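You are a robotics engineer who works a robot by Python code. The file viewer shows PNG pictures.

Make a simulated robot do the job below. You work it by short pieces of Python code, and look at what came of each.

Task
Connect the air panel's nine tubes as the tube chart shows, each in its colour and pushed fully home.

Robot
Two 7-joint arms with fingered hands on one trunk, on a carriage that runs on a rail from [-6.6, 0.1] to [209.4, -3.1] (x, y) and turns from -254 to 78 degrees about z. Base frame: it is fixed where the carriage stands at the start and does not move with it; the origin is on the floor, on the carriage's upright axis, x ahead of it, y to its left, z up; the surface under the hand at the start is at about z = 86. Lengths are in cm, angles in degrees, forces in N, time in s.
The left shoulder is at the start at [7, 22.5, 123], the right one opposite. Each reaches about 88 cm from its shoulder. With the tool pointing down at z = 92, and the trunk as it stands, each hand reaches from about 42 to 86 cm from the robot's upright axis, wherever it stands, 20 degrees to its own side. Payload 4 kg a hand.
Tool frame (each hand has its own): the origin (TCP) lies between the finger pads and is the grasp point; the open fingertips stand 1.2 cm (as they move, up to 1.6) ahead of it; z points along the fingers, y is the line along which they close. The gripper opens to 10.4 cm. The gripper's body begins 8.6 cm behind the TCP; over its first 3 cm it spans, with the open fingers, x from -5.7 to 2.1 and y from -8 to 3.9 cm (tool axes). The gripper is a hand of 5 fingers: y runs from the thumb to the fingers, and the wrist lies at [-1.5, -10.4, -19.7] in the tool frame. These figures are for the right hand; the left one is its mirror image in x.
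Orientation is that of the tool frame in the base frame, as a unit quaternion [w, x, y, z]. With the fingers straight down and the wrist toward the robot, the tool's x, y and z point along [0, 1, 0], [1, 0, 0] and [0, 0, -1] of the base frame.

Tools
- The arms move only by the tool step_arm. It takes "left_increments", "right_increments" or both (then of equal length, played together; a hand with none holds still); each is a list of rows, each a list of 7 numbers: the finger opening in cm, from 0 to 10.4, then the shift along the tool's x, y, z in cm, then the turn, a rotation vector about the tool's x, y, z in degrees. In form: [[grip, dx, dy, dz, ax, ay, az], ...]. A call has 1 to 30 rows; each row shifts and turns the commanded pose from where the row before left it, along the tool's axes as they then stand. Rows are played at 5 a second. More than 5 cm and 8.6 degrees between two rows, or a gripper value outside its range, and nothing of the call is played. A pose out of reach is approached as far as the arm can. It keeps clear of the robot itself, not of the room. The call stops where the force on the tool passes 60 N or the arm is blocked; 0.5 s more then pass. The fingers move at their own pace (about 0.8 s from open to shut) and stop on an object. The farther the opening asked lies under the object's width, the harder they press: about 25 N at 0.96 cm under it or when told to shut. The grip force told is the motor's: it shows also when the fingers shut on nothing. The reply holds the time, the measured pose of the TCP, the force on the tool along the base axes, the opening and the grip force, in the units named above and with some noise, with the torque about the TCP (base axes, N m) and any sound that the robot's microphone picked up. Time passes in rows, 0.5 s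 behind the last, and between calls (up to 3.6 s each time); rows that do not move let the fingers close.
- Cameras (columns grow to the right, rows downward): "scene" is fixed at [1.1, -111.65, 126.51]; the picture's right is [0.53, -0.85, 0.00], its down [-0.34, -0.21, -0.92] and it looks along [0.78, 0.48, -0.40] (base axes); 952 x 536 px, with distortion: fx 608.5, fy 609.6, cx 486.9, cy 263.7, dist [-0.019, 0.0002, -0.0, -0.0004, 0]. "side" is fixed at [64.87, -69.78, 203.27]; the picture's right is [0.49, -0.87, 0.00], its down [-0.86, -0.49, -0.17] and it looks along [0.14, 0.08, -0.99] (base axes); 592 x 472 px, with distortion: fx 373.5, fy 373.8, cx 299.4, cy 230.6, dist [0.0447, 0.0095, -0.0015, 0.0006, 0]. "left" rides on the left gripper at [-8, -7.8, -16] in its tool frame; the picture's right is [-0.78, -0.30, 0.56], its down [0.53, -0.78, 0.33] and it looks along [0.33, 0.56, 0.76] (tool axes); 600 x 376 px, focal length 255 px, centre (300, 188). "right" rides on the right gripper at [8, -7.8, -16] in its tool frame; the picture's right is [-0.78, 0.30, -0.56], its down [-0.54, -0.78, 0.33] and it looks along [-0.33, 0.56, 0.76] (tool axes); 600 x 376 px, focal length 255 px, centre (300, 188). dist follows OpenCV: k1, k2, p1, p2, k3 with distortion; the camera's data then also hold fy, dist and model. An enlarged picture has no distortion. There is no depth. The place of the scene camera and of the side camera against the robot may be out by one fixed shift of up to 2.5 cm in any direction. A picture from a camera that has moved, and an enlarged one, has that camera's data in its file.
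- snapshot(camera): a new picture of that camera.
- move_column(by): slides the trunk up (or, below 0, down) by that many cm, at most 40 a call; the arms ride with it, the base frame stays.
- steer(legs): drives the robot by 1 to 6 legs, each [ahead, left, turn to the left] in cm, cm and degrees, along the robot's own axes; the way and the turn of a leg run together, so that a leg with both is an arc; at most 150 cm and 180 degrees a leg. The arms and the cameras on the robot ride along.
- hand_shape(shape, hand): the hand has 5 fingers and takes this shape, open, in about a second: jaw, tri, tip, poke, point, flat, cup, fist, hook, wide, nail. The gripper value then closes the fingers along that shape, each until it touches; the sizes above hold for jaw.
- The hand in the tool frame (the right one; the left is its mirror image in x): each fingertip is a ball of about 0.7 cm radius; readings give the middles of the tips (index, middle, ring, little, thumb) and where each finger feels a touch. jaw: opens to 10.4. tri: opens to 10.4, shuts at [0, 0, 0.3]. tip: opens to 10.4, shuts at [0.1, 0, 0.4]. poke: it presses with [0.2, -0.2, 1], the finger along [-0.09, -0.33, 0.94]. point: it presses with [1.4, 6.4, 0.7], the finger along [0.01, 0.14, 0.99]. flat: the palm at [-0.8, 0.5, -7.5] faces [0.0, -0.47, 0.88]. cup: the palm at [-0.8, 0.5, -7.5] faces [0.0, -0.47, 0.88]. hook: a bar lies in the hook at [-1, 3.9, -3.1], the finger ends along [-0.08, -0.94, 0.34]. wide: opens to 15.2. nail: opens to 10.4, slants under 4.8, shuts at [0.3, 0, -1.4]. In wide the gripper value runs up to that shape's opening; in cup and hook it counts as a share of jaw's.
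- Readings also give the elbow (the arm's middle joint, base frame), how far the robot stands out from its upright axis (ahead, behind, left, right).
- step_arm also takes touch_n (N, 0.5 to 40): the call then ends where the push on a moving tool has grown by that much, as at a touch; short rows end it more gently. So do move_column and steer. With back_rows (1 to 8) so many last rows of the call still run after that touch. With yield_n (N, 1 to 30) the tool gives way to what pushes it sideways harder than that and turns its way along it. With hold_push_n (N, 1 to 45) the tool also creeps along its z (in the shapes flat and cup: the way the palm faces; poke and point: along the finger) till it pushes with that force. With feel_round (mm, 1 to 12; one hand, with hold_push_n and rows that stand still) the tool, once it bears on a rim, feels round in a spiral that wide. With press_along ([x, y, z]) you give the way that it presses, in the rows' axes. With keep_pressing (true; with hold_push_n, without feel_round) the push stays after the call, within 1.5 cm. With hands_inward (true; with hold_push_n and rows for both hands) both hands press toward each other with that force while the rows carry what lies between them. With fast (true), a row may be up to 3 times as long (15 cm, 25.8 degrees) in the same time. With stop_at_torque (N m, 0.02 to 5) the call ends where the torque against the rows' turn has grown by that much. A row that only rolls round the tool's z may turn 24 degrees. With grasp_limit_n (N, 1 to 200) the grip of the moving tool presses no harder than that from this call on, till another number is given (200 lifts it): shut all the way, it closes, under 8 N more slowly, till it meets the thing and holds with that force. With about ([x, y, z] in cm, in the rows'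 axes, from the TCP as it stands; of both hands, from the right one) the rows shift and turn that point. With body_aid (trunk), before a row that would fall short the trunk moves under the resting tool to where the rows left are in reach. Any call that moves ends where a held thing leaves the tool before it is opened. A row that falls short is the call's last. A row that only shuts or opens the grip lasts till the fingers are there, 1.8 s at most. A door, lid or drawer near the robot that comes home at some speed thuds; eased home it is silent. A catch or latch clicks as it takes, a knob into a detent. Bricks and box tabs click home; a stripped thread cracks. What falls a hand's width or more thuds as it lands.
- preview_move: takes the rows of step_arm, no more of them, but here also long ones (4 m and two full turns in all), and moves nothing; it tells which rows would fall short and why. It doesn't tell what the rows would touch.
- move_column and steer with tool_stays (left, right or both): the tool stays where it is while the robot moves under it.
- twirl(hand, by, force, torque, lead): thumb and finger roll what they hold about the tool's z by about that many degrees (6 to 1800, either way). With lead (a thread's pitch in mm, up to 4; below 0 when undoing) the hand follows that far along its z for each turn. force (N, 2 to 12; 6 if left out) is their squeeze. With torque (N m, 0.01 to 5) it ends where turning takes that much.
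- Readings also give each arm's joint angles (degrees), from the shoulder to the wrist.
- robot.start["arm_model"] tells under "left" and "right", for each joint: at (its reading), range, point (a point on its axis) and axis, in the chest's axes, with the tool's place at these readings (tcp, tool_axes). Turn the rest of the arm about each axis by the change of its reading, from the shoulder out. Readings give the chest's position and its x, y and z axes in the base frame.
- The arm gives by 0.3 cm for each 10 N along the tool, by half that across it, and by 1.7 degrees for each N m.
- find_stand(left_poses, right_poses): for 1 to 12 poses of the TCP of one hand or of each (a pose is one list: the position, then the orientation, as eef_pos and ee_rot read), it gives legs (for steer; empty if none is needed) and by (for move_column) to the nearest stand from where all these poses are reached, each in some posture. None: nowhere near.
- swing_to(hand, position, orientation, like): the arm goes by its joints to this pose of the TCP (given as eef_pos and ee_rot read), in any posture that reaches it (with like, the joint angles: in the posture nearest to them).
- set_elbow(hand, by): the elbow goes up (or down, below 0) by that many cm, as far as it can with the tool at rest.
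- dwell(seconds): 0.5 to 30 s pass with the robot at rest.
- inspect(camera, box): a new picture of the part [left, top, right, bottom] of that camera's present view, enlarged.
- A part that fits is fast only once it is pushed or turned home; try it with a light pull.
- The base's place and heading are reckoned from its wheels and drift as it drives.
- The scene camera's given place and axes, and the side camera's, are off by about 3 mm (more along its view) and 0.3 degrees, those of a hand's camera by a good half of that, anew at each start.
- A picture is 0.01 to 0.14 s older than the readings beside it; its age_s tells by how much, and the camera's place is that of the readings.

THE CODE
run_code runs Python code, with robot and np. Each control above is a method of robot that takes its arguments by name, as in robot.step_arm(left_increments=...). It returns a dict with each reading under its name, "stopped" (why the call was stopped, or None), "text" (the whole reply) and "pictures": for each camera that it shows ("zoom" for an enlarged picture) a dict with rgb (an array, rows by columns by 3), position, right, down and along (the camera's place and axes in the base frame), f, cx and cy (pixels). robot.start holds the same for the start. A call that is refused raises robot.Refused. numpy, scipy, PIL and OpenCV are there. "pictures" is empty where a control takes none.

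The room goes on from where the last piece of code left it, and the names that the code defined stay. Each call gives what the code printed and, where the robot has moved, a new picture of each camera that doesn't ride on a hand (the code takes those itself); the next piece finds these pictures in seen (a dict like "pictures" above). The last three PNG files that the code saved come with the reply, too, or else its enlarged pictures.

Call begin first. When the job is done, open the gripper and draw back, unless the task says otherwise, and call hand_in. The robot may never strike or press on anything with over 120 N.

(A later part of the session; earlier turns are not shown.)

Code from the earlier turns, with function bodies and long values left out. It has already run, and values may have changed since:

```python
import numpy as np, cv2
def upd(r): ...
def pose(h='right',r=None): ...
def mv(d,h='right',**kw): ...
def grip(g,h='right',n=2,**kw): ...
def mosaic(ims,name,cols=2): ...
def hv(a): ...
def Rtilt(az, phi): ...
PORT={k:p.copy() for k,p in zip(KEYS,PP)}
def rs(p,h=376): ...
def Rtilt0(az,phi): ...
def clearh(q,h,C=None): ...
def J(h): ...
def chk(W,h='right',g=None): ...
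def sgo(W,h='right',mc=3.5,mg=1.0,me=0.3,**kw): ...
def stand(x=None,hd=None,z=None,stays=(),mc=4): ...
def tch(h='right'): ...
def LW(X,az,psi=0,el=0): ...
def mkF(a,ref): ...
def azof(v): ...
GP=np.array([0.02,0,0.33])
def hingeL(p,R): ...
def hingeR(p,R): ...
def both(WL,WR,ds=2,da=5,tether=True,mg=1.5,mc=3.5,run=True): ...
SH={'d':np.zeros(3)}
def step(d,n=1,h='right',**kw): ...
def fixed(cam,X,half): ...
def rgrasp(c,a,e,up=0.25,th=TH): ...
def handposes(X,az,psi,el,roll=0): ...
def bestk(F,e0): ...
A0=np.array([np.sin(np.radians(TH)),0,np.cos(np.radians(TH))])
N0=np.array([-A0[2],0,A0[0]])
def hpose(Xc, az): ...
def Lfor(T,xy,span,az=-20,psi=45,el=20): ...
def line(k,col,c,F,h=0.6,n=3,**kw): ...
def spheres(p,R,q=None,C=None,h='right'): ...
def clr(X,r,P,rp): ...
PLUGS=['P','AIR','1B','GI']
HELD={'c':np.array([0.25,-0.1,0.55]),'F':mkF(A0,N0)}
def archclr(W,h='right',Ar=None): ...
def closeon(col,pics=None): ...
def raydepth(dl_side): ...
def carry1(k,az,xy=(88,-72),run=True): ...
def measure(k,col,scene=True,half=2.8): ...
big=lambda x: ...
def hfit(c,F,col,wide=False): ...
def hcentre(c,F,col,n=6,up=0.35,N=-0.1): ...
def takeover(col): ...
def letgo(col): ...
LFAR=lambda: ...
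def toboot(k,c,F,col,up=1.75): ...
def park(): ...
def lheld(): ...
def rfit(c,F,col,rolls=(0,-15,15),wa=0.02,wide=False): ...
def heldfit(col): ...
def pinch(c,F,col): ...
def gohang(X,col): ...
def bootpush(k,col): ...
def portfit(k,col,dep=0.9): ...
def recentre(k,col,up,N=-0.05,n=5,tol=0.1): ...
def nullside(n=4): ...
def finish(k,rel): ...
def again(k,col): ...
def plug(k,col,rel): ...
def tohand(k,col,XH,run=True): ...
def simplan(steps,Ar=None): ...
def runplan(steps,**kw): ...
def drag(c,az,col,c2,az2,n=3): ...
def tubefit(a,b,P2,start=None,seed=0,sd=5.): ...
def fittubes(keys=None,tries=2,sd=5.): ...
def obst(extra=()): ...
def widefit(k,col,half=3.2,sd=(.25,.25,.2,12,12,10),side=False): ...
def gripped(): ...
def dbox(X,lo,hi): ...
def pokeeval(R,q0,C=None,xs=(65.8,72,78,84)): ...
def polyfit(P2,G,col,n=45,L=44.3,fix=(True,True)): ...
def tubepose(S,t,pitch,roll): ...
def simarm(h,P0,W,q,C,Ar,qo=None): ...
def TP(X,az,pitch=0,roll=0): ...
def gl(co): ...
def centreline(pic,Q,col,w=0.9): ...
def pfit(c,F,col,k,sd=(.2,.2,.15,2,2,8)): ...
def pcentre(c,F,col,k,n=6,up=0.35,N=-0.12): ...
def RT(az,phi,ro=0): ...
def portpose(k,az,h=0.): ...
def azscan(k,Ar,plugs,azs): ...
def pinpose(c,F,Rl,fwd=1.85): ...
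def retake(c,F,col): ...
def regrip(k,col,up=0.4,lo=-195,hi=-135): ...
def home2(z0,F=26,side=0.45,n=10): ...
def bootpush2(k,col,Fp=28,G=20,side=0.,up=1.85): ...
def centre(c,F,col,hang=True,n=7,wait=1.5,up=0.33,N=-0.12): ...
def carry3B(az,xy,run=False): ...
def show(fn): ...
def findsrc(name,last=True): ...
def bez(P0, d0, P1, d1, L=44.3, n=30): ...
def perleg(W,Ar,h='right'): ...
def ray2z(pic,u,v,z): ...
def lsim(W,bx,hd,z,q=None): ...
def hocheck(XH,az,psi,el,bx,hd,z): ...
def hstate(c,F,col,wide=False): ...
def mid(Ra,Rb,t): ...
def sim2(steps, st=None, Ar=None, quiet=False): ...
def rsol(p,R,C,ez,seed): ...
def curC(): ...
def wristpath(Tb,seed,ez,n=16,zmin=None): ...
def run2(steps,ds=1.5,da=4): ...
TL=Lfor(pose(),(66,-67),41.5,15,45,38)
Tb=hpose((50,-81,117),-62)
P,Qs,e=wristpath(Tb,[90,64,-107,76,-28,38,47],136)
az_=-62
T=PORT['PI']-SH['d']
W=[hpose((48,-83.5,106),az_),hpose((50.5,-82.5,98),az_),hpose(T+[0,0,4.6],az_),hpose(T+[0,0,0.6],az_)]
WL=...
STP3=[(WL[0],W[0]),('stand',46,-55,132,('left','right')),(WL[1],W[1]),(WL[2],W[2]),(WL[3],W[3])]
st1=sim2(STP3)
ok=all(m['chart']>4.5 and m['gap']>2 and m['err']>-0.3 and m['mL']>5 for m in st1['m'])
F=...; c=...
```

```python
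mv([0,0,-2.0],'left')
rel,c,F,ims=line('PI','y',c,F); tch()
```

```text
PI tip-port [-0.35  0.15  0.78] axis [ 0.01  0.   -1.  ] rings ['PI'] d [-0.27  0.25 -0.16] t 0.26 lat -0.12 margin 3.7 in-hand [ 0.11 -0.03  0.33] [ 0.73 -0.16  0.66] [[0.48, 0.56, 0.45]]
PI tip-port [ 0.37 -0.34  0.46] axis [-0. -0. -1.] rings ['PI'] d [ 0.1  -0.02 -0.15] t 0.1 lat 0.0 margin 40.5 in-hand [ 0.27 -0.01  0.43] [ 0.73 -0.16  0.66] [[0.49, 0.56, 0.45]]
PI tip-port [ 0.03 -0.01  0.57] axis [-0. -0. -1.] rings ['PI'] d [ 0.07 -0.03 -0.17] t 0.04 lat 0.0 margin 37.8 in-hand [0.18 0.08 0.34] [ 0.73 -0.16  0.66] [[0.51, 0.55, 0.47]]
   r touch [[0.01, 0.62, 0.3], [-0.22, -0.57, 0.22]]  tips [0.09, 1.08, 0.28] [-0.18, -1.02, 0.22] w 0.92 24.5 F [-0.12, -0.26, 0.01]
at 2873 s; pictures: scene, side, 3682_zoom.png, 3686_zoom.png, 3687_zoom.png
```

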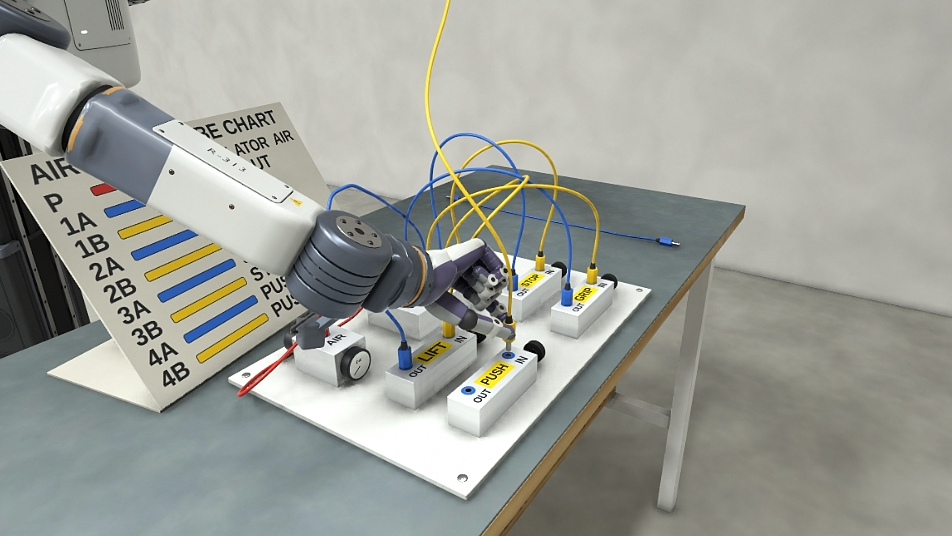

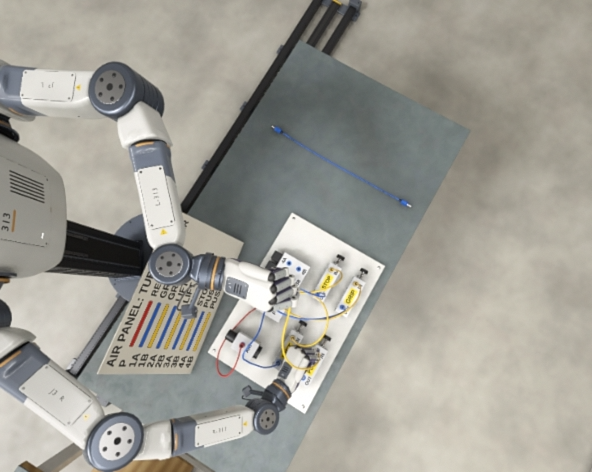

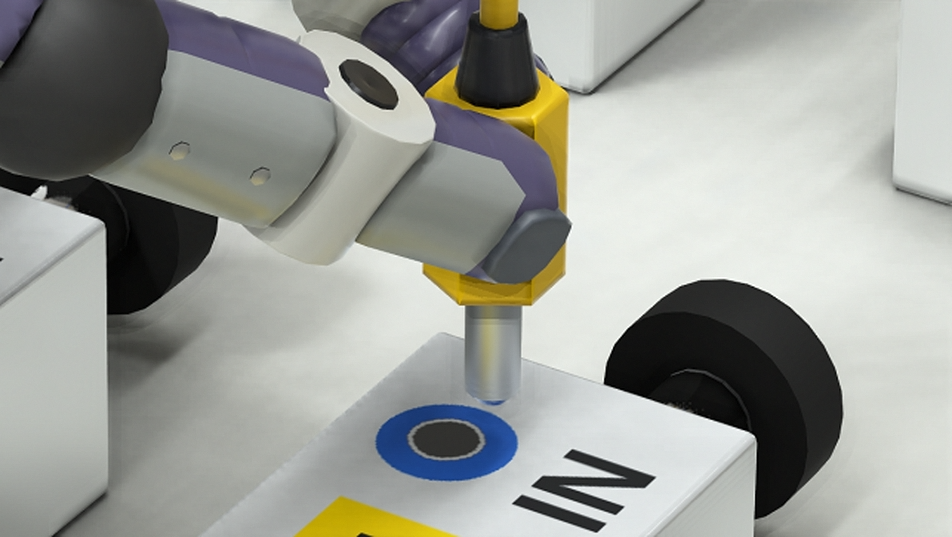

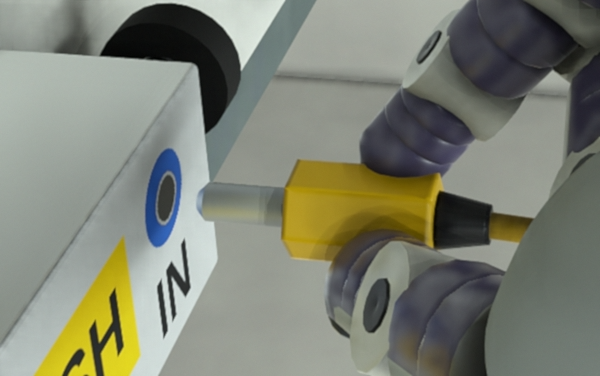

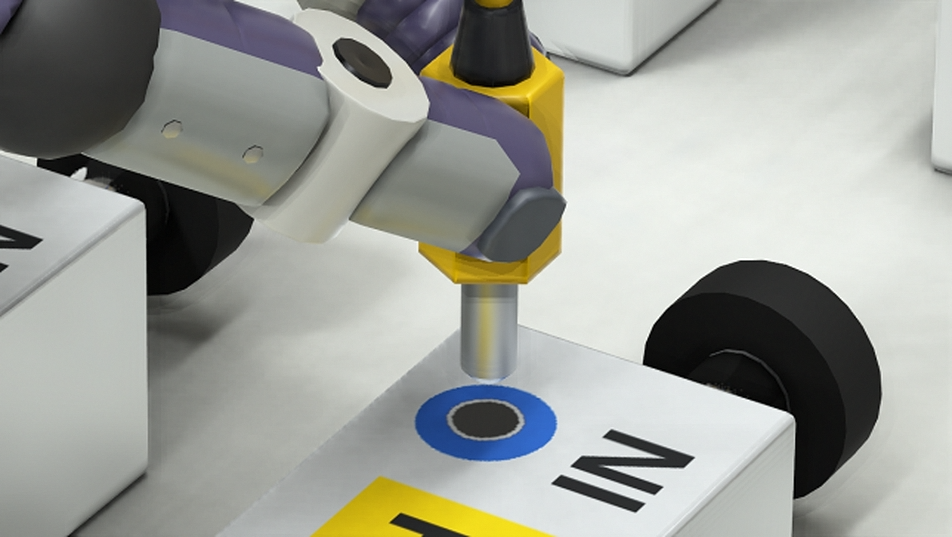

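```python
print(np.linalg.norm(hingeL(*pose('left'))-hingeR(*pose())))
plug('PI','y',rel)
```

```text
39.507074113940455
STOPPED: stopped in row 9 (right hand): the force on the tool changed by as much as was asked; the commanded pose now lies on the row's line, as far along as the tool got
depth 0.62 [0.5, 1.0, -1.1]
depth 1.08 [0.5, 1.7, 7.5] {} []
   r touch [[-0.02, 0.74, 0.29], [-0.28, -0.49, 0.18]]  tips [0.09, 1.08, 0.28] [-0.36, -0.95, 0.23] w 0.92 24.5 F [0.7, 1.02, 5.25]
push 27 depth 2.25 [-2.1, 2.5, 21.5] ['heard: snap']
   r touch [[0.09, 0.65, 0.26], [-0.97, -0.41, -0.07]]  tips [0.09, 1.08, 0.28] [-1.05, -0.77, 0.0] w 0.9 25.2 F [-2.05, 2.28, 17.0]
[-1.97  1.01  2.3 ]
HOME PI
at 2890 s; pictures: scene, side, a.png
```

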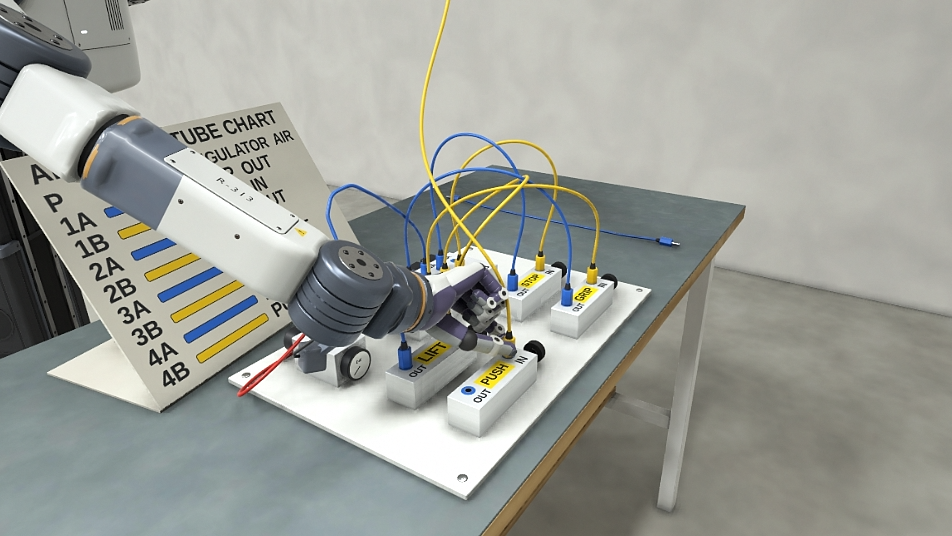

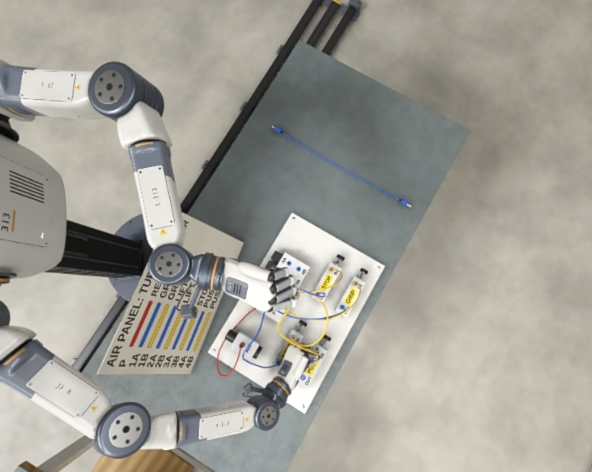

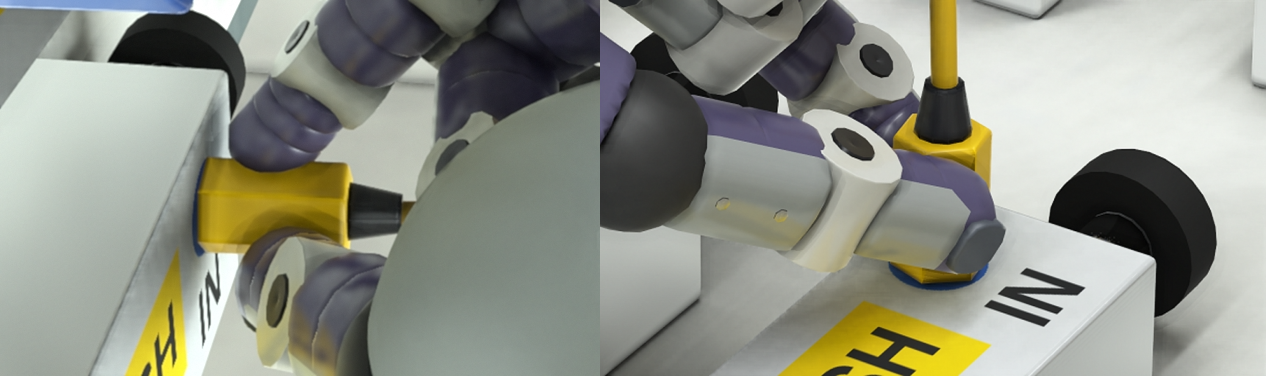

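```python
z=pose()[0][2]; r=step([0,0,0.5],n=5,touch_n=3); r=upd(robot.dwell(seconds=0.5)); print('pull',r['right_mean force'],'rose',round(pose()[0][2]-z,2)); step([0,0,z-pose()[0][2]],n=1)
grip(2.4,n=2); PLUGS.append('PI'); p,R=pose(); b=-hv(-62)
W=[(p+b*1.6+[0,0,1.2],R),(p+b*2.6+[-1.5,-0.8,3.2],R),(p+[-7,1,6],R),(p+[-11,1,13],R)]
perleg(W,obst()); print(chk(W))
sgo(W,ds=1.0,touch_n=6); tch(); tch('left'); a1=fixed('scene',[55,-78,105],18)
```

```text
STOPPED: stopped in row 4 (right hand): the force on the tool changed by as much as was asked; the commanded pose now lies on the row's line, as far along as the tool got
pull [-1.5, 2.43, -1.59] rose 0.06
[ 52.4 -80.1  93. ] clr -0.3 plugs 0.1
[ 50.4 -80.   95. ] clr 0.4 plugs 0.9
[ 46.1 -80.5  97.8] clr 2.2 plugs 2.7
[ 42.1 -80.5 104.8] clr 5.8 plugs 7.4
{'chart': 8.1, 'err': 0.0, 'gap': 21.8, 'low': 95.9, 'jm': 34.6, 'q': [85, 72, -112, 67, -1, 43, 25], 'pv': 'every row is in reach'}
   r touch None  tips [-0.06, 1.98, 0.45] [0.06, -1.96, 0.41] w 2.27 0.1 F [0.4, -0.3, -0.1]
   l touch [[-0.35, 0.02, -0.94], [-0.28, -0.49, -1.09]]  tips [-0.44, 0.34, -1.39] [-0.26, -0.98, -1.54] w 0.0 15.4 F [-0.4, 0.3, 1.4]
at 2901 s; pictures: scene, side, 3718_zoom.png
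```

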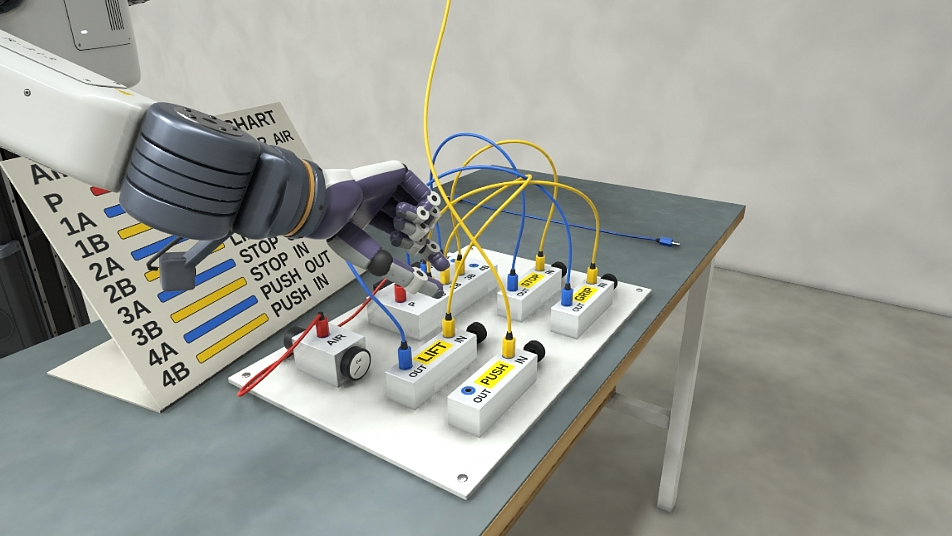

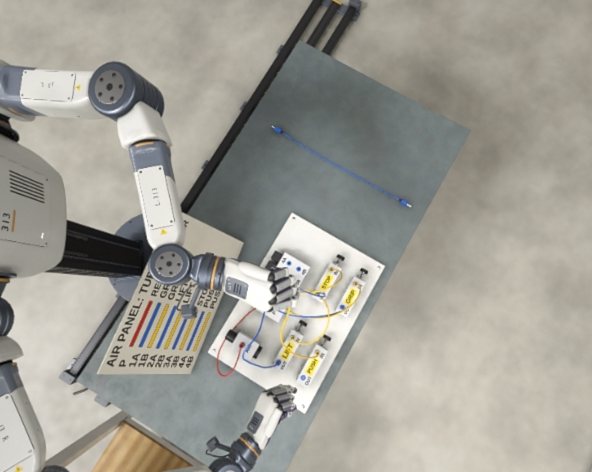

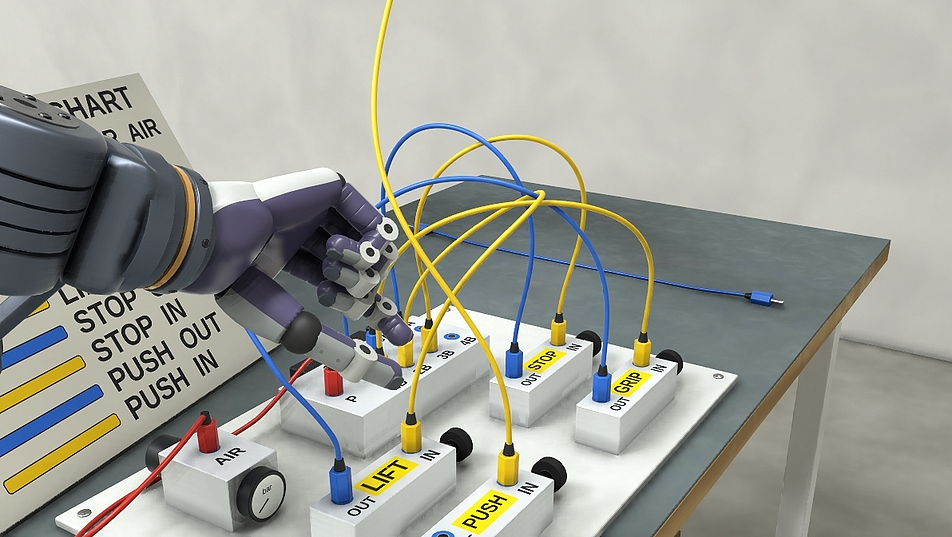

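```python
HELD0={'c':GP+A0*0.3,'F':mkF(A0,N0)}; HELD.update(HELD0)
sgo([hpose((42,-80,117),-62)],g=2.6)
stand(46,-56,138,stays=('left',))
Pb,Qs,e=wristpath(hpose((42,-72,122),-118),[80,70,-90,111,24,-65,15],136)
print(e,chk(Pb),archclr(Pb))
for i in range(0,16,4):
    sgo(Pb[i:i+4]); print(J('right').round())
tch('left')
for XH in ([81,-69,120.],):
  for az_,el_ in ((22,15),(28,22)):
    for bx,hd,z in ((76,-80,140),(84,-80,140),(90,-80,140),(84,-80,144)):
        o=hocheck(np.array(XH),az_,55,el_,bx,hd,z); print(az_,el_,bx,hd,z,{k:float(v) for k,v in o[0].items()},o[1],o[2])
```

```text
miss 0.37 0.3
7.989955228874274e-11 {'chart': 17.8, 'err': 0.1, 'gap': 5.2, 'low': 123.5, 'jm': 22.7, 'q': [102, 79, -106, 121, 33, -61, 14], 'pv': 'every row is in reach'} arch 15.4 at 28/28, plugs 27.0
[ 103.   88. -113.   96.  -26.   18.   49.]
miss 0.34 0.3
[ 106.   90. -123.  110.  -20.  -11.   49.]
[ 108.   85. -123.  118.    6.  -36.   31.]
[ 111.   78. -119.  120.   30.  -58.   20.]
   l touch [[-0.17, -0.05, -0.89], [-0.36, -0.57, -1.15]]  tips [-0.37, 0.52, -1.42] [-0.27, -0.91, -1.47] w 0.0 15.1 F [-0.2, 0.2, 0.2]
22 15 76 -80 140 {'eL': 0.0, 'eR': 0.0, 'mL': 24.0, 'mR': 26.0, 'ch': 15.1, 'gap': 5.1, 'arch': 7.7, 'lowL': 117.8, 'lowR': 121.1} [68, 3, -92, 81, -23, -91, 81] [72, 12, -39, 31, 87, -89, 24]
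22 15 84 -80 140 {'eL': 0.0, 'eR': 0.0, 'mL': 13.0, 'mR': 21.0, 'ch': 14.4, 'gap': 5.1, 'arch': 7.7, 'lowL': 117.8, 'lowR': 121.1} [67, -10, -91, 69, -24, -92, 80] [70, 21, -37, 37, 89, -94, 22]
22 15 90 -80 140 {'eL': 0.3, 'eR': 0.0, 'mL': 3.0, 'mR': 18.0, 'ch': 14.6, 'gap': 4.3, 'arch': 7.7, 'lowL': 117.9, 'lowR': 121.1} [65, -20, -90, 58, -26, -90, 80] [70, 26, -36, 36, 90, -97, 18]
22 15 84 -80 144 {'eL': 0.0, 'eR': 0.0, 'mL': 12.0, 'mR': 24.0, 'ch': 17.2, 'gap': 5.1, 'arch': 7.7, 'lowL': 117.8, 'lowR': 121.1} [63, -11, -93, 65, -27, -90, 84] [68, 19, -38, 33, 88, -91, 17]
28 22 76 -80 140 {'eL': 0.0, 'eR': 0.7, 'mL': 18.0, 'mR': 5.0, 'ch': 18.5, 'gap': 4.6, 'arch': 7.3, 'lowL': 118.1, 'lowR': 120.0} [69, -2, -92, 76, -21, -97, 74] [80, 5, -36, 7, 90, -92, 7]
28 22 84 -80 140 {'eL': 0.0, 'eR': 0.3, 'mL': 8.0, 'mR': 5.0, 'ch': 18.5, 'gap': 4.1, 'arch': 7.3, 'lowL': 118.1, 'lowR': 119.9} [68, -15, -92, 62, -22, -96, 74] [79, 12, -34, 7, 88, -99, 3]
28 22 90 -80 140 {'eL': 1.9, 'eR': 0.4, 'mL': 3.0, 'mR': 5.0, 'ch': 18.6, 'gap': 3.8, 'arch': 7.3, 'lowL': 118.5, 'lowR': 119.9} [66, -20, -90, 59, -25, -92, 73] [79, 17, -35, 7, 88, -103, -1]
28 22 84 -80 144 {'eL': 0.0, 'eR': 0.7, 'mL': 7.0, 'mR': 5.0, 'ch': 21.2, 'gap': 4.6, 'arch': 7.3, 'lowL': 118.1, 'lowR': 120.0} [64, -16, -93, 57, -25, -94, 78] [76, 12, -35, 7, 89, -96, 0]
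at 2914 s; pictures: scene, side
```

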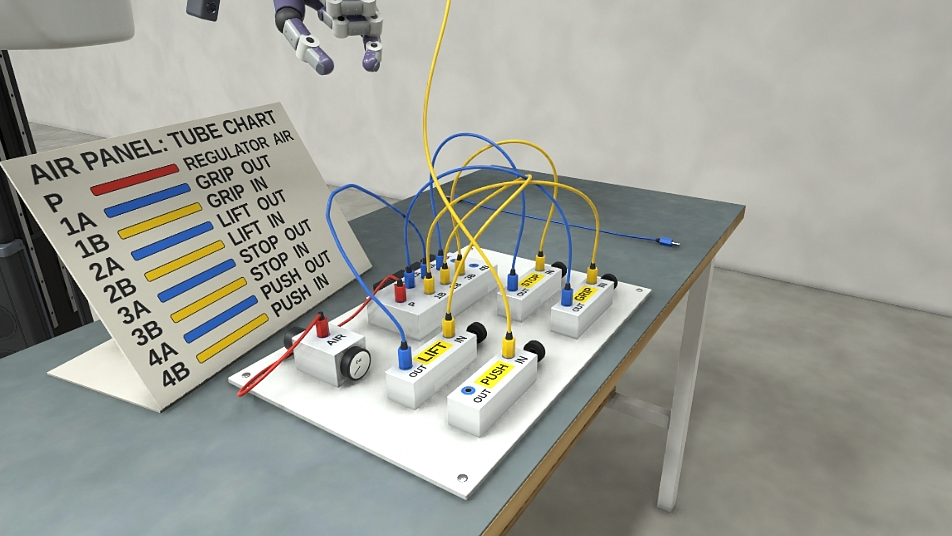

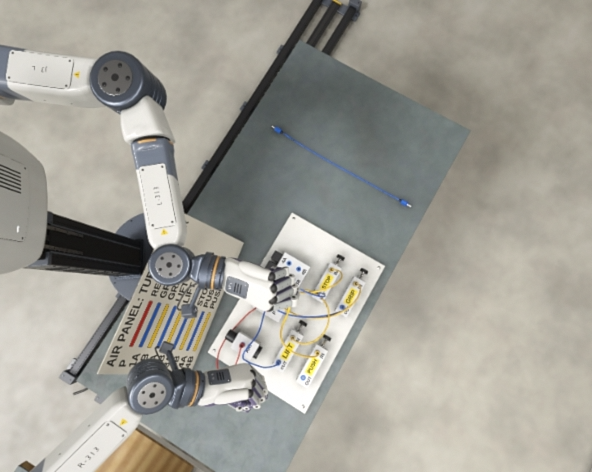

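```python
XH=np.array([80.5,-66.5,120.])
for az_,el_ in ((24,15),(28,20)):
    for bx,hd,z in ((74,-80,132),(80,-80,132),(76,-76,130)):
        o=hocheck(XH,az_,52,el_,bx,hd,z); print(az_,el_,bx,hd,z,{k:float(v) for k,v in o[0].items()},o[1],o[2])
(pl,Rl),(pr,Rr)=handposes(XH,25,52,17)
print(np.linalg.norm(hingeL(pl,Rl)-PORT['PI']-[0,0,3]))
STP=[('stand',46,-80,138,('left',)),('stand',62,-80,138,('left',)),(LW((76,-67,127),20,48,28),None),('stand',77,-80,133,('left',)),((pl,Rl),None)]
print(np.linalg.norm(hingeL(*STP[2][0])-PORT['PI']-[0,0,3]))
st1=sim2(STP); ok=all(m['chart']>4.5 and m['gap']>2 and m['err']>-0.3 and m['mL']>5 and m['aR']>2 and m['aL']>2 for m in st1['m']); print(ok)
if ok: run2(STP,ds=1.2,da=3); upd(robot.dwell(seconds=1.5)); tch('left'); a1=fixed('scene',[66,-73,108],18); a2=fixed('side',[66,-73,108],20)
```

```text
24 15 74 -80 132 {'eL': 0.0, 'eR': 0.0, 'mL': 15.0, 'mR': 19.0, 'ch': 9.4, 'gap': 4.0, 'arch': 7.5, 'lowL': 117.9, 'lowR': 119.9} [76, 6, -87, 93, -13, -100, 73] [77, 12, -39, 39, 89, -96, 35]
24 15 80 -80 132 {'eL': 0.0, 'eR': 0.0, 'mL': 13.0, 'mR': 15.0, 'ch': 8.8, 'gap': 2.7, 'arch': 7.5, 'lowL': 117.4, 'lowR': 119.0} [75, -4, -87, 84, -15, -102, 72] [75, 19, -38, 44, 91, -100, 34]
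24 15 76 -76 130 {'eL': 0.0, 'eR': 0.0, 'mL': 16.0, 'mR': 16.0, 'ch': 7.0, 'gap': 3.6, 'arch': 7.5, 'lowL': 116.9, 'lowR': 117.0} [78, -2, -86, 87, -12, -99, 72] [75, 22, -37, 49, 92, -99, 40]
28 20 74 -80 132 {'eL': 0.0, 'eR': 0.0, 'mL': 11.0, 'mR': 16.0, 'ch': 10.4, 'gap': 3.0, 'arch': 7.0, 'lowL': 118.4, 'lowR': 120.1} [77, 3, -88, 89, -12, -104, 69] [80, 8, -36, 26, 90, -99, 25]
28 20 80 -80 132 {'eL': 0.0, 'eR': 0.0, 'mL': 10.0, 'mR': 12.0, 'ch': 9.5, 'gap': 1.5, 'arch': 7.0, 'lowL': 118.0, 'lowR': 120.0} [76, -7, -87, 80, -14, -105, 68] [77, 16, -36, 33, 92, -103, 26]
28 20 76 -76 130 {'eL': 0.0, 'eR': 0.0, 'mL': 13.0, 'mR': 14.0, 'ch': 7.3, 'gap': 2.0, 'arch': 7.0, 'lowL': 117.4, 'lowR': 117.5} [79, -5, -87, 83, -12, -102, 67] [76, 19, -35, 40, 94, -101, 33]
39.262584154451766
39.58262527156828
S chart 13.1 aR 15.4 aL 19.3 plugs 28.0 gap 5.2 q6 58.4 mR 23.6 mL 14.1 err 0.0 span 51.5 L [98, 24, -98, 100, 12, -84, 57] R [111, 78, -119, 120, 30, -58, 19] c [13.0, -64.0, 121.0] top [67.0, -68.0, 133.0]
S chart 12.6 aR 18.4 aL 19.3 plugs 29.6 gap 11.4 q6 58.4 mR 23.6 mL 21.2 err 0.0 span 51.5 L [97, 0, -96, 85, 15, -94, 57] R [111, 78, -119, 120, 30, -58, 19] c [29.0, -64.0, 121.0] top [67.0, -68.0, 133.0]
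g chart 13.7 aR 18.4 aL 15.4 plugs 29.6 gap 12.7 q6 58.4 mR 23.6 mL 21.1 err 0.0 span 44.6 L [90, 14, -100, 95, 4, -92, 72] R [111, 78, -119, 120, 30, -58, 19] c [29.0, -64.0, 121.0] top [77.0, -68.0, 126.0]
S chart 12.3 aR 6.6 aL 15.4 plugs 20.7 gap 6.1 q6 58.4 mR 23.6 mL 13.3 err 0.0 span 44.6 L [92, -9, -95, 77, 9, -98, 67] R [111, 78, -119, 120, 30, -58, 19] c [44.0, -64.0, 116.0] top [77.0, -68.0, 126.0]
g chart 12.3 aR 6.6 aL 12.6 plugs 20.7 gap 7.1 q6 58.4 mR 23.6 mL 11.7 err 0.0 span 35.1 L [85, 0, -99, 87, -1, -103, 83] R [111, 78, -119, 120, 30, -58, 19] c [44.0, -64.0, 116.0] top [83.0, -66.0, 120.0]
True
   l touch [[-0.26, -0.08, -0.9], [-0.31, -0.47, -1.09]]  tips [-0.38, 0.44, -1.43] [-0.32, -1.0, -1.52] w 0.0 14.7 F [0.01, 0.0, 0.12]
at 2936 s; pictures: scene, side, 3742_zoom.png, 3743_zoom.png
```

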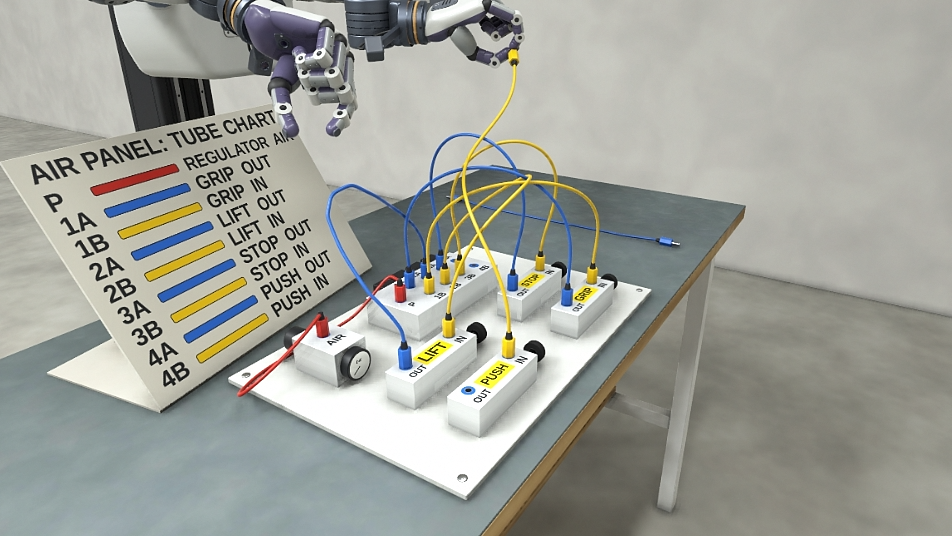

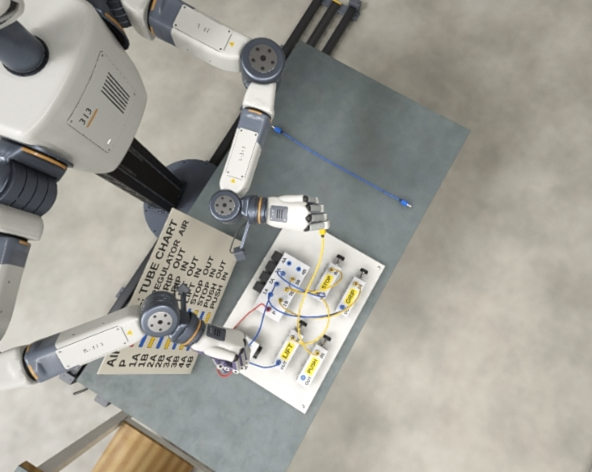

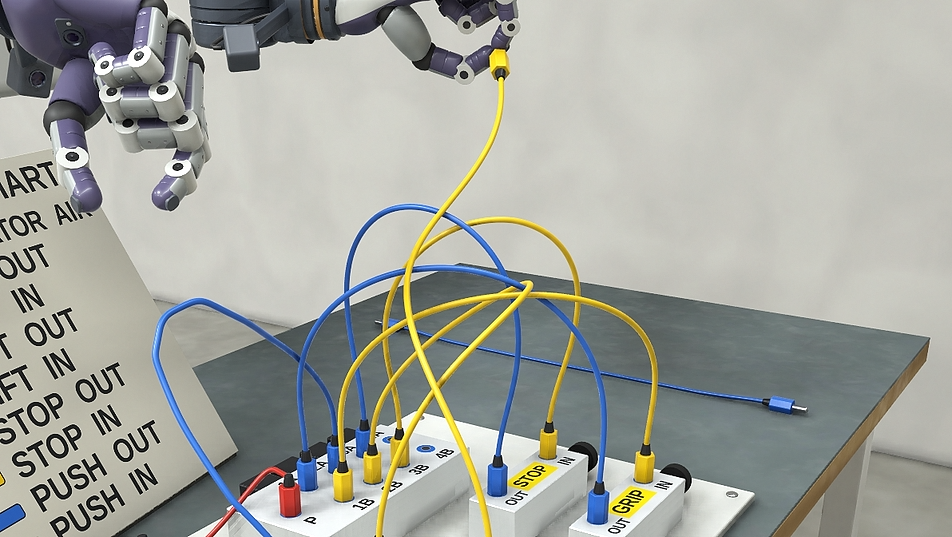

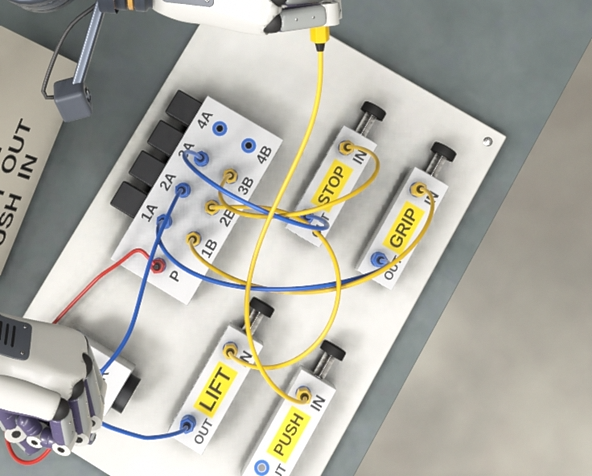

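```python
(pl,Rl),(pr,Rr)=handposes(XH,20,52,15)
STP=[((pl,Rl),(np.array([48,-68,126.]),Rtilt(-150,25))),(None,(np.array([60,-70,132.]),Rtilt0(5,20))),(None,(pr-Rr[:,2]*7+[0,1,7],Rr)),(None,(pr-Rr[:,2]*5+[0.5,0.5,1],Rr)),(None,(pr,Rr))]
st1=sim2(STP); ok=all(m['chart']>4.5 and m['gap']>2 and m['err']>-0.3 and m['mL']>5 and m['mR']>5 and m['aR']>2 and m['aL']>2 for m in st1['m']); print(ok)
```

```text
g chart 14.4 aR 7.8 aL 12.6 plugs 22.1 gap 7.8 q6 58.9 mR 26.0 mL 12.9 err 0.0 span 34.2 L [81, 4, -94, 91, -8, -98, 79] R [122, 66, -111, 100, 73, -64, 10] c [48.0, -68.0, 125.0] top [83.0, -66.0, 120.0]
g chart 14.5 aR 16.6 aL 13.6 plugs 31.7 gap 14.8 q6 62.1 mR 36.9 mL 16.7 err 0.0 span 31.5 L [81, 4, -94, 91, -8, -98, 79] R [119, 55, -102, 84, 98, -62, 42] c [60.0, -70.0, 132.0] top [83.0, -66.0, 120.0]
g chart 14.5 aR 15.6 aL 13.6 plugs 33.2 gap 10.3 q6 63.9 mR 5.6 mL 16.7 err 0.1 span 22.7 L [81, 4, -94, 91, -8, -98, 79] R [99, 11, -89, 8, 136, -100, 21] c [77.0, -70.0, 130.0] top [83.0, -66.0, 120.0]
g chart 14.5 aR 9.2 aL 13.6 plugs 26.5 gap 8.0 q6 86.8 mR 15.1 mL 16.7 err 0.0 span 9.7 L [81, 4, -94, 91, -8, -98, 79] R [93, 20, -89, 30, 136, -87, 26] c [78.0, -70.0, 123.0] top [83.0, -66.0, 120.0]
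g chart 14.4 aR 7.3 aL 13.6 plugs 23.4 gap 5.1 q6 76.5 mR 28.5 mL 16.7 err 0.0 span 3.3 L [81, 4, -94, 91, -8, -98, 79] R [91, 27, -90, 48, 135, -76, 32] c [81.0, -66.0, 120.0] top [83.0, -66.0, 120.0]
True
at 2936 s; pictures: none, as the robot has not moved
```

```python
STP[2]=(None,(pr-Rr[:,2]*7+[-2,1.5,5],mid(Rtilt0(5,20),Rr,0.7)))
st1=sim2(STP); ok=all(m['chart']>4.5 and m['gap']>2 and m['err']>-0.3 and m['mL']>5 and m['mR']>10 and m['aR']>2 and m['aL']>2 for m in st1['m']); print(ok)
if ok:
    run2(STP[:-1]); upd(robot.dwell(seconds=1)); print(J('right').round())
    pL,RL=pose('left'); c,F,sc,ims=hfit(pL+RL@np.array([-2.2,-0.1,-0.75]),mkF(RL@[0.98,0,-0.17],-RL[:,1]),'y',True); e=bestk(F,-RL[:,1])
    print('in left',RL.T@(c-pL),'a',RL.T@F[:,2],'e',RL.T@e,sc); mosaic(ims+[fixed('side',c-F[:,2]*5,9),rs(fixed('scene',c-F[:,2]*4,8))],'a')
```

```text
g chart 14.4 aR 7.8 aL 12.6 plugs 22.1 gap 7.8 q6 58.9 mR 26.0 mL 12.9 err 0.0 span 34.2 L [81, 4, -94, 91, -8, -98, 79] R [122, 66, -111, 100, 73, -64, 10] c [48.0, -68.0, 125.0] top [83.0, -66.0, 120.0]
g chart 14.5 aR 16.6 aL 13.6 plugs 31.7 gap 14.8 q6 62.1 mR 36.9 mL 16.7 err 0.0 span 31.5 L [81, 4, -94, 91, -8, -98, 79] R [119, 55, -102, 84, 98, -62, 42] c [60.0, -70.0, 132.0] top [83.0, -66.0, 120.0]
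g chart 14.5 aR 15.0 aL 13.6 plugs 32.7 gap 10.7 q6 63.4 mR 36.4 mL 16.7 err 0.0 span 22.2 L [81, 4, -94, 91, -8, -98, 79] R [103, 31, -94, 50, 128, -77, 33] c [75.0, -70.0, 128.0] top [83.0, -66.0, 120.0]
g chart 14.5 aR 9.2 aL 13.6 plugs 26.5 gap 8.0 q6 78.9 mR 27.8 mL 16.7 err 0.0 span 9.2 L [81, 4, -94, 91, -8, -98, 79] R [93, 20, -90, 30, 136, -87, 26] c [78.0, -70.0, 123.0] top [83.0, -66.0, 120.0]
g chart 14.4 aR 7.3 aL 13.6 plugs 23.4 gap 5.1 q6 76.3 mR 28.1 mL 16.7 err 0.0 span 3.3 L [81, 4, -94, 91, -8, -98, 79] R [91, 27, -90, 48, 135, -76, 32] c [81.0, -66.0, 120.0] top [83.0, -66.0, 120.0]
True
[ 94.  19. -91.  29. 138. -87.  25.]
in left [-2.28 -0.13 -0.73] a [ 0.97  0.04 -0.23] e [ 0.05 -1.    0.01] [[0.49, 0.4, 0.18], [0.83, 0.23, 0.58]]
at 2946 s; pictures: scene, side, a.png
```

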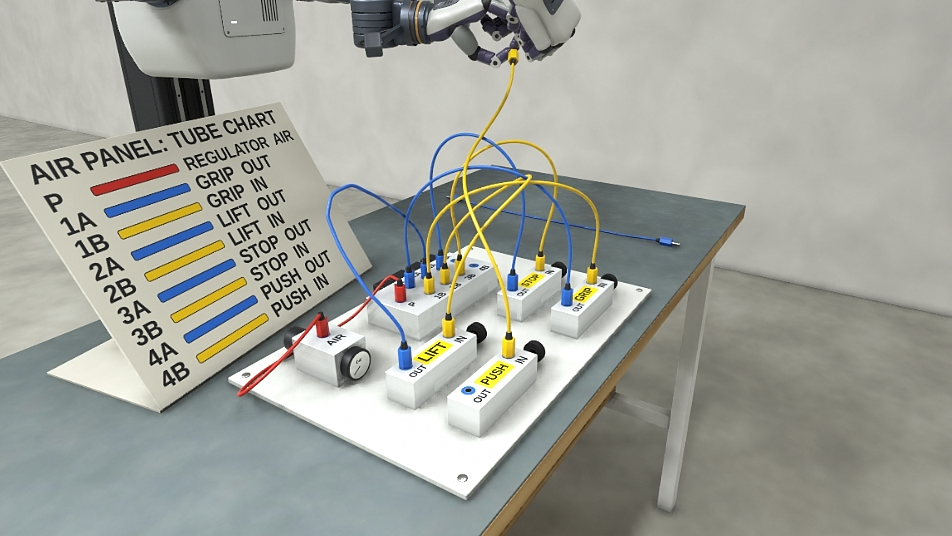

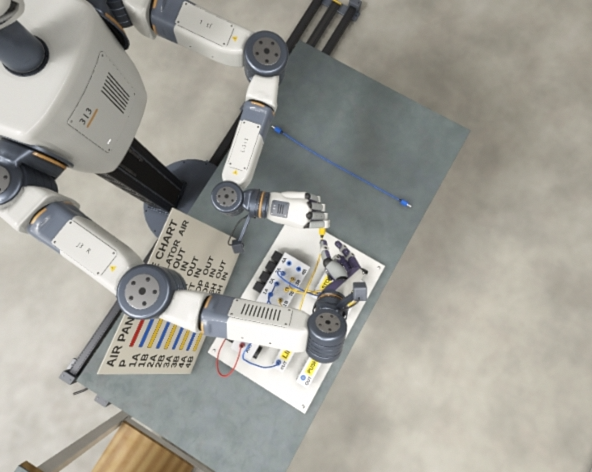

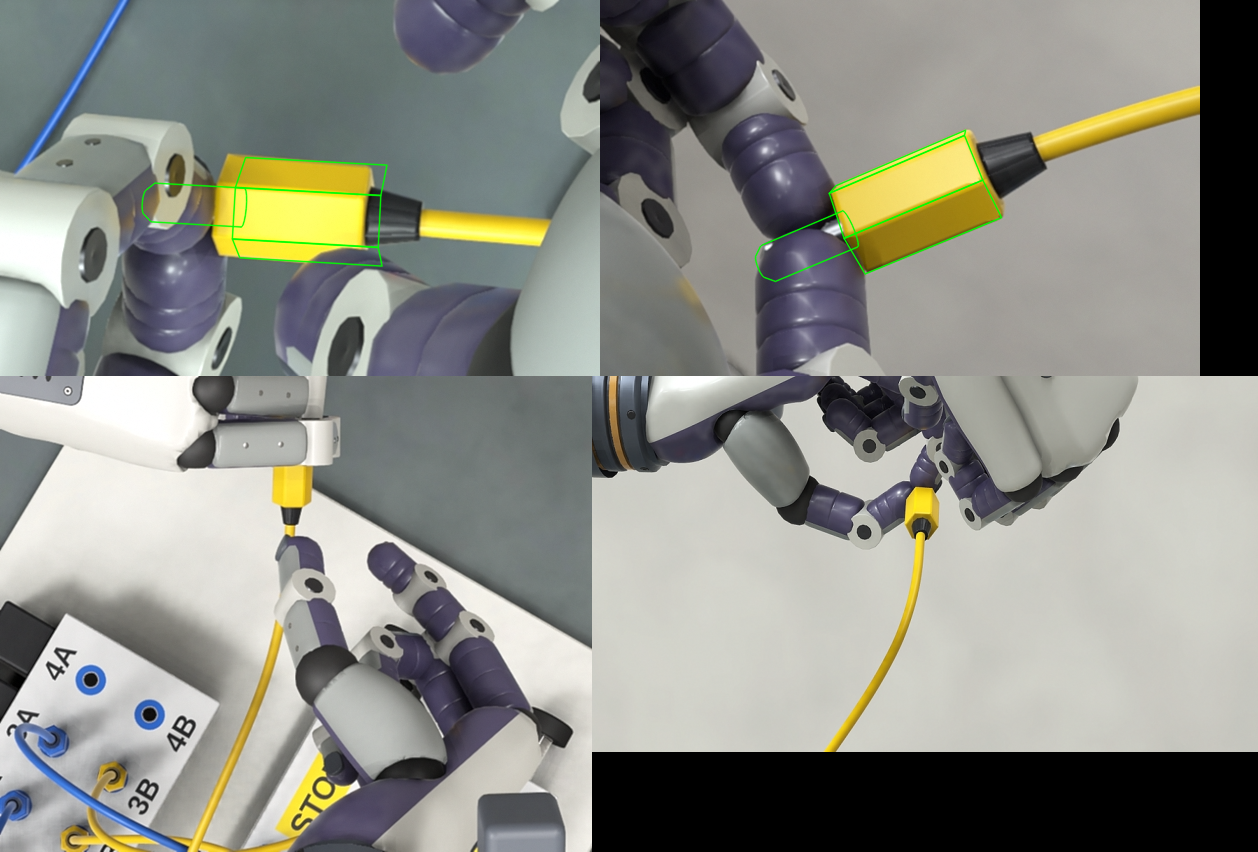

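```python
pr,Rr=rgrasp(c,F[:,2],e,up=0.35); print(chk([(pr-Rr[:,2]*2.4,Rr),(pr,Rr)]))
a0=F[:,2].copy()
for x in (2.4,1.2):
    sgo([(pr-Rr[:,2]*x,Rr)],ds=0.7,da=2); upd(robot.dwell(seconds=0.6)); c,F,sc,ims=hstate(c,F,'y',True)
    if F[:,2]@a0<np.cos(np.radians(6)) or min(sc[0][0],sc[1][0])<0.35: print('moved'); break
    pr,Rr=rgrasp(c,F[:,2],bestk(F,e),up=0.35)
print(findsrc('hfit')[1]); print(findsrc('cem')[1][:900])
mosaic(ims+[fixed('side',c-F[:,2]*1,4),rs(fixed('scene',c,3))],'a')
```

```text
{'chart': 13.0, 'err': 0.2, 'gap': 4.8, 'low': 119.1, 'jm': 5.2, 'q': [87, 19, -86, 30, 143, -87, 15], 'pv': 'right hand would fall short: row 2 (row 2: the arm is stretched; short by 0.4 cm and 2.0 degrees; another posture of the arm reaches the last pose; with body_aid the robot looks for a place from which the rows are in reach)'}
NOT SAFE right {'chart': 13.6, 'err': 0.2, 'gap': 4.8, 'low': 119.9, 'jm': 5.2, 'q': [88, 9, -86, 7, 142, -98, 8], 'pv': 'right hand would fall short: row 2 (row 2: the arm is stretched; short by 0.4 cm and 2.0 degrees; no clear posture reaches the last pose from here; it does with the tool turned by [-9.0, 1.0, -12.0] degrees about the base axes; with body_aid the robot looks for a place from which the rows are in reach)'}
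Traceback (most recent call last):
  File "code362", line 4, in <module>
    sgo([(pr-Rr[:,2]*x,Rr)],ds=0.7,da=2); upd(robot.dwell(seconds=0.6)); c,F,sc,ims=hstate(c,F,'y',True)
    ~~~^^^^^^^^^^^^^^^^^^^^^^^^^^^^^^^^^
RuntimeError: unsafe path
at 2946 s; pictures: scene, side
```

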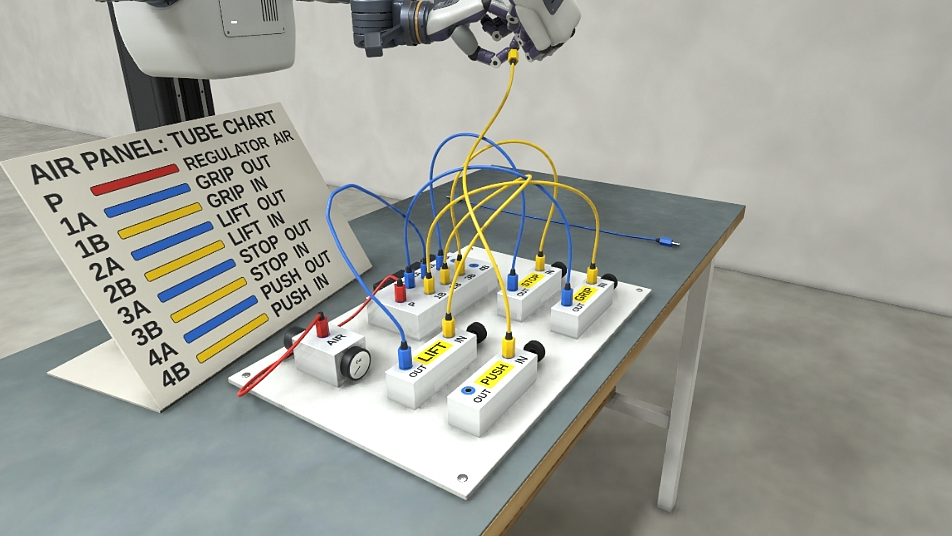

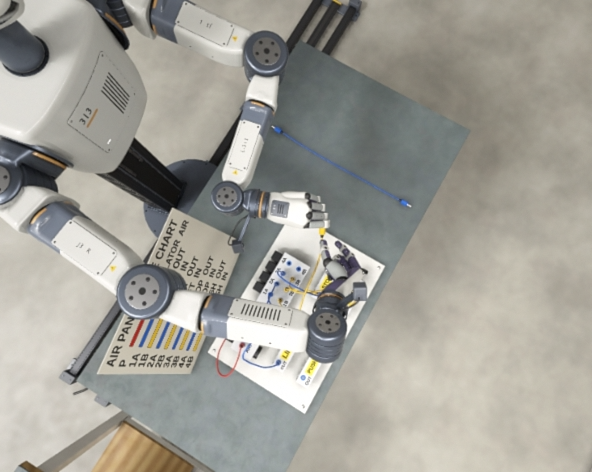

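```python
STP=[('stand',77,-73,131,('left','right')),(None,(pr-Rr[:,2]*2.4,Rr)),(None,(pr,Rr))]
st1=sim2(STP); ok=all(m['chart']>4.5 and m['gap']>2 and m['err']>-0.3 and m['mL']>5 and m['mR']>10 for m in st1['m']); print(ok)
if ok:
    run2(STP[:1]); upd(robot.dwell(seconds=1))
    pL,RL=pose('left'); c,F,sc,ims=hfit(pL+RL@np.array([-2.2,-0.1,-0.75]),mkF(RL@[0.98,0,-0.2],-RL[:,1]),'y',True); e=bestk(F,-RL[:,1]); a0=F[:,2].copy()
    pr,Rr=rgrasp(c,F[:,2],e,up=0.35)
    for x in (2.4,1.2):
        sgo([(pr-Rr[:,2]*x,Rr)],ds=0.7,da=2); upd(robot.dwell(seconds=0.6)); c,F,sc,ims=hstate(c,F,'y',True)
        if F[:,2]@a0<np.cos(np.radians(6)) or min(sc[0][0],sc[1][0])<0.35: print('moved'); break
        pr,Rr=rgrasp(c,F[:,2],bestk(F,e),up=0.35)
    mosaic(ims+[fixed('side',c-F[:,2]*1,4),rs(fixed('scene',c,3))],'a')
print(findsrc('hfit')[1]); print(findsrc('cem')[1][:1200])
```

```text
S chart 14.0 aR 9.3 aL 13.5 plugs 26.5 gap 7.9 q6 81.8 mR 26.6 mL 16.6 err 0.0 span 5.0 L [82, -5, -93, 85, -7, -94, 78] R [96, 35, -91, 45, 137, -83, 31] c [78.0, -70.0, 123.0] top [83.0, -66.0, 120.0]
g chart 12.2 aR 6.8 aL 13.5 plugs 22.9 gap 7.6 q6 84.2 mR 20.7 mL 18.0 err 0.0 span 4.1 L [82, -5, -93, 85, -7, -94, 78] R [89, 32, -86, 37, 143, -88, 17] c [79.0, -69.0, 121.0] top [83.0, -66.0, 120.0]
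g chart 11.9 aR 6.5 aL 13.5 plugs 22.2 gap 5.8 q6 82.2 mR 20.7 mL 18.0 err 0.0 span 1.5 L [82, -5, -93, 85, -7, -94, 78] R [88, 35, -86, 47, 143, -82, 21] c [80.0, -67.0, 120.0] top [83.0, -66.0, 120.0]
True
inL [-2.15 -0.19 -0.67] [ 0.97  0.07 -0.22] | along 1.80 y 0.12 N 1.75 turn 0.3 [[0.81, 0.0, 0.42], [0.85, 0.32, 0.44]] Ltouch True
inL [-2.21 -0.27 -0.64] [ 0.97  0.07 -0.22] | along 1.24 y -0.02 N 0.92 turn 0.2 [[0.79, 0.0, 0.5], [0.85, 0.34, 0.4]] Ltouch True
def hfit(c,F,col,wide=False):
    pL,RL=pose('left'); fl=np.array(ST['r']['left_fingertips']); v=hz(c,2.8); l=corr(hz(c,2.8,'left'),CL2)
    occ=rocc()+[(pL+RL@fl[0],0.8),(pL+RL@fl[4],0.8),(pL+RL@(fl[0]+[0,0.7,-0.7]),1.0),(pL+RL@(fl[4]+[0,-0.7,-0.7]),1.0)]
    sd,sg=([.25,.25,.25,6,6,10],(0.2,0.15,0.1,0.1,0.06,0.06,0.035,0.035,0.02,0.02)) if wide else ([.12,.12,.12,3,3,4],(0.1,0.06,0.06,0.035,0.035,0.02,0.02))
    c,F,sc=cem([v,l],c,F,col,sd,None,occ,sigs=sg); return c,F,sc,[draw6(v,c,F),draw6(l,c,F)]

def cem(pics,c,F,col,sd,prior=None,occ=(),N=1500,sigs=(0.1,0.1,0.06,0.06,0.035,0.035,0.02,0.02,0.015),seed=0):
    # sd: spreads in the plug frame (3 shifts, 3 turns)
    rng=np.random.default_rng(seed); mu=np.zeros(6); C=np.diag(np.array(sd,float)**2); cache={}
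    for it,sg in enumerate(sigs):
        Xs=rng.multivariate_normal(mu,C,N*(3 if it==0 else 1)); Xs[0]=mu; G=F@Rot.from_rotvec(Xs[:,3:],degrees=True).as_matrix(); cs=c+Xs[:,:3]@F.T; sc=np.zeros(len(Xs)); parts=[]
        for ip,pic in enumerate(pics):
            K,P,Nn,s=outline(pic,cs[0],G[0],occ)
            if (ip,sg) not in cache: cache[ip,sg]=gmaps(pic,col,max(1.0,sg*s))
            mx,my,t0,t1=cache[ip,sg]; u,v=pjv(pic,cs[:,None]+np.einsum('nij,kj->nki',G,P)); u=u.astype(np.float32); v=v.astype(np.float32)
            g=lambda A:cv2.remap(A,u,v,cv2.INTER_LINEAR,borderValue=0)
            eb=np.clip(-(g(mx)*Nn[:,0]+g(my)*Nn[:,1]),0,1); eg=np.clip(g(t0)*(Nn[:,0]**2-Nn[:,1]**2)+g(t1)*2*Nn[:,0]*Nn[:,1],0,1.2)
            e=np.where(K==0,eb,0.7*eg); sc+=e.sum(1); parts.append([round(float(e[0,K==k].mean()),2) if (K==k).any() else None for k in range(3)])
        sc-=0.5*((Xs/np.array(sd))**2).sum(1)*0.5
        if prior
at 2954 s; pictures: scene, side, a.png
```

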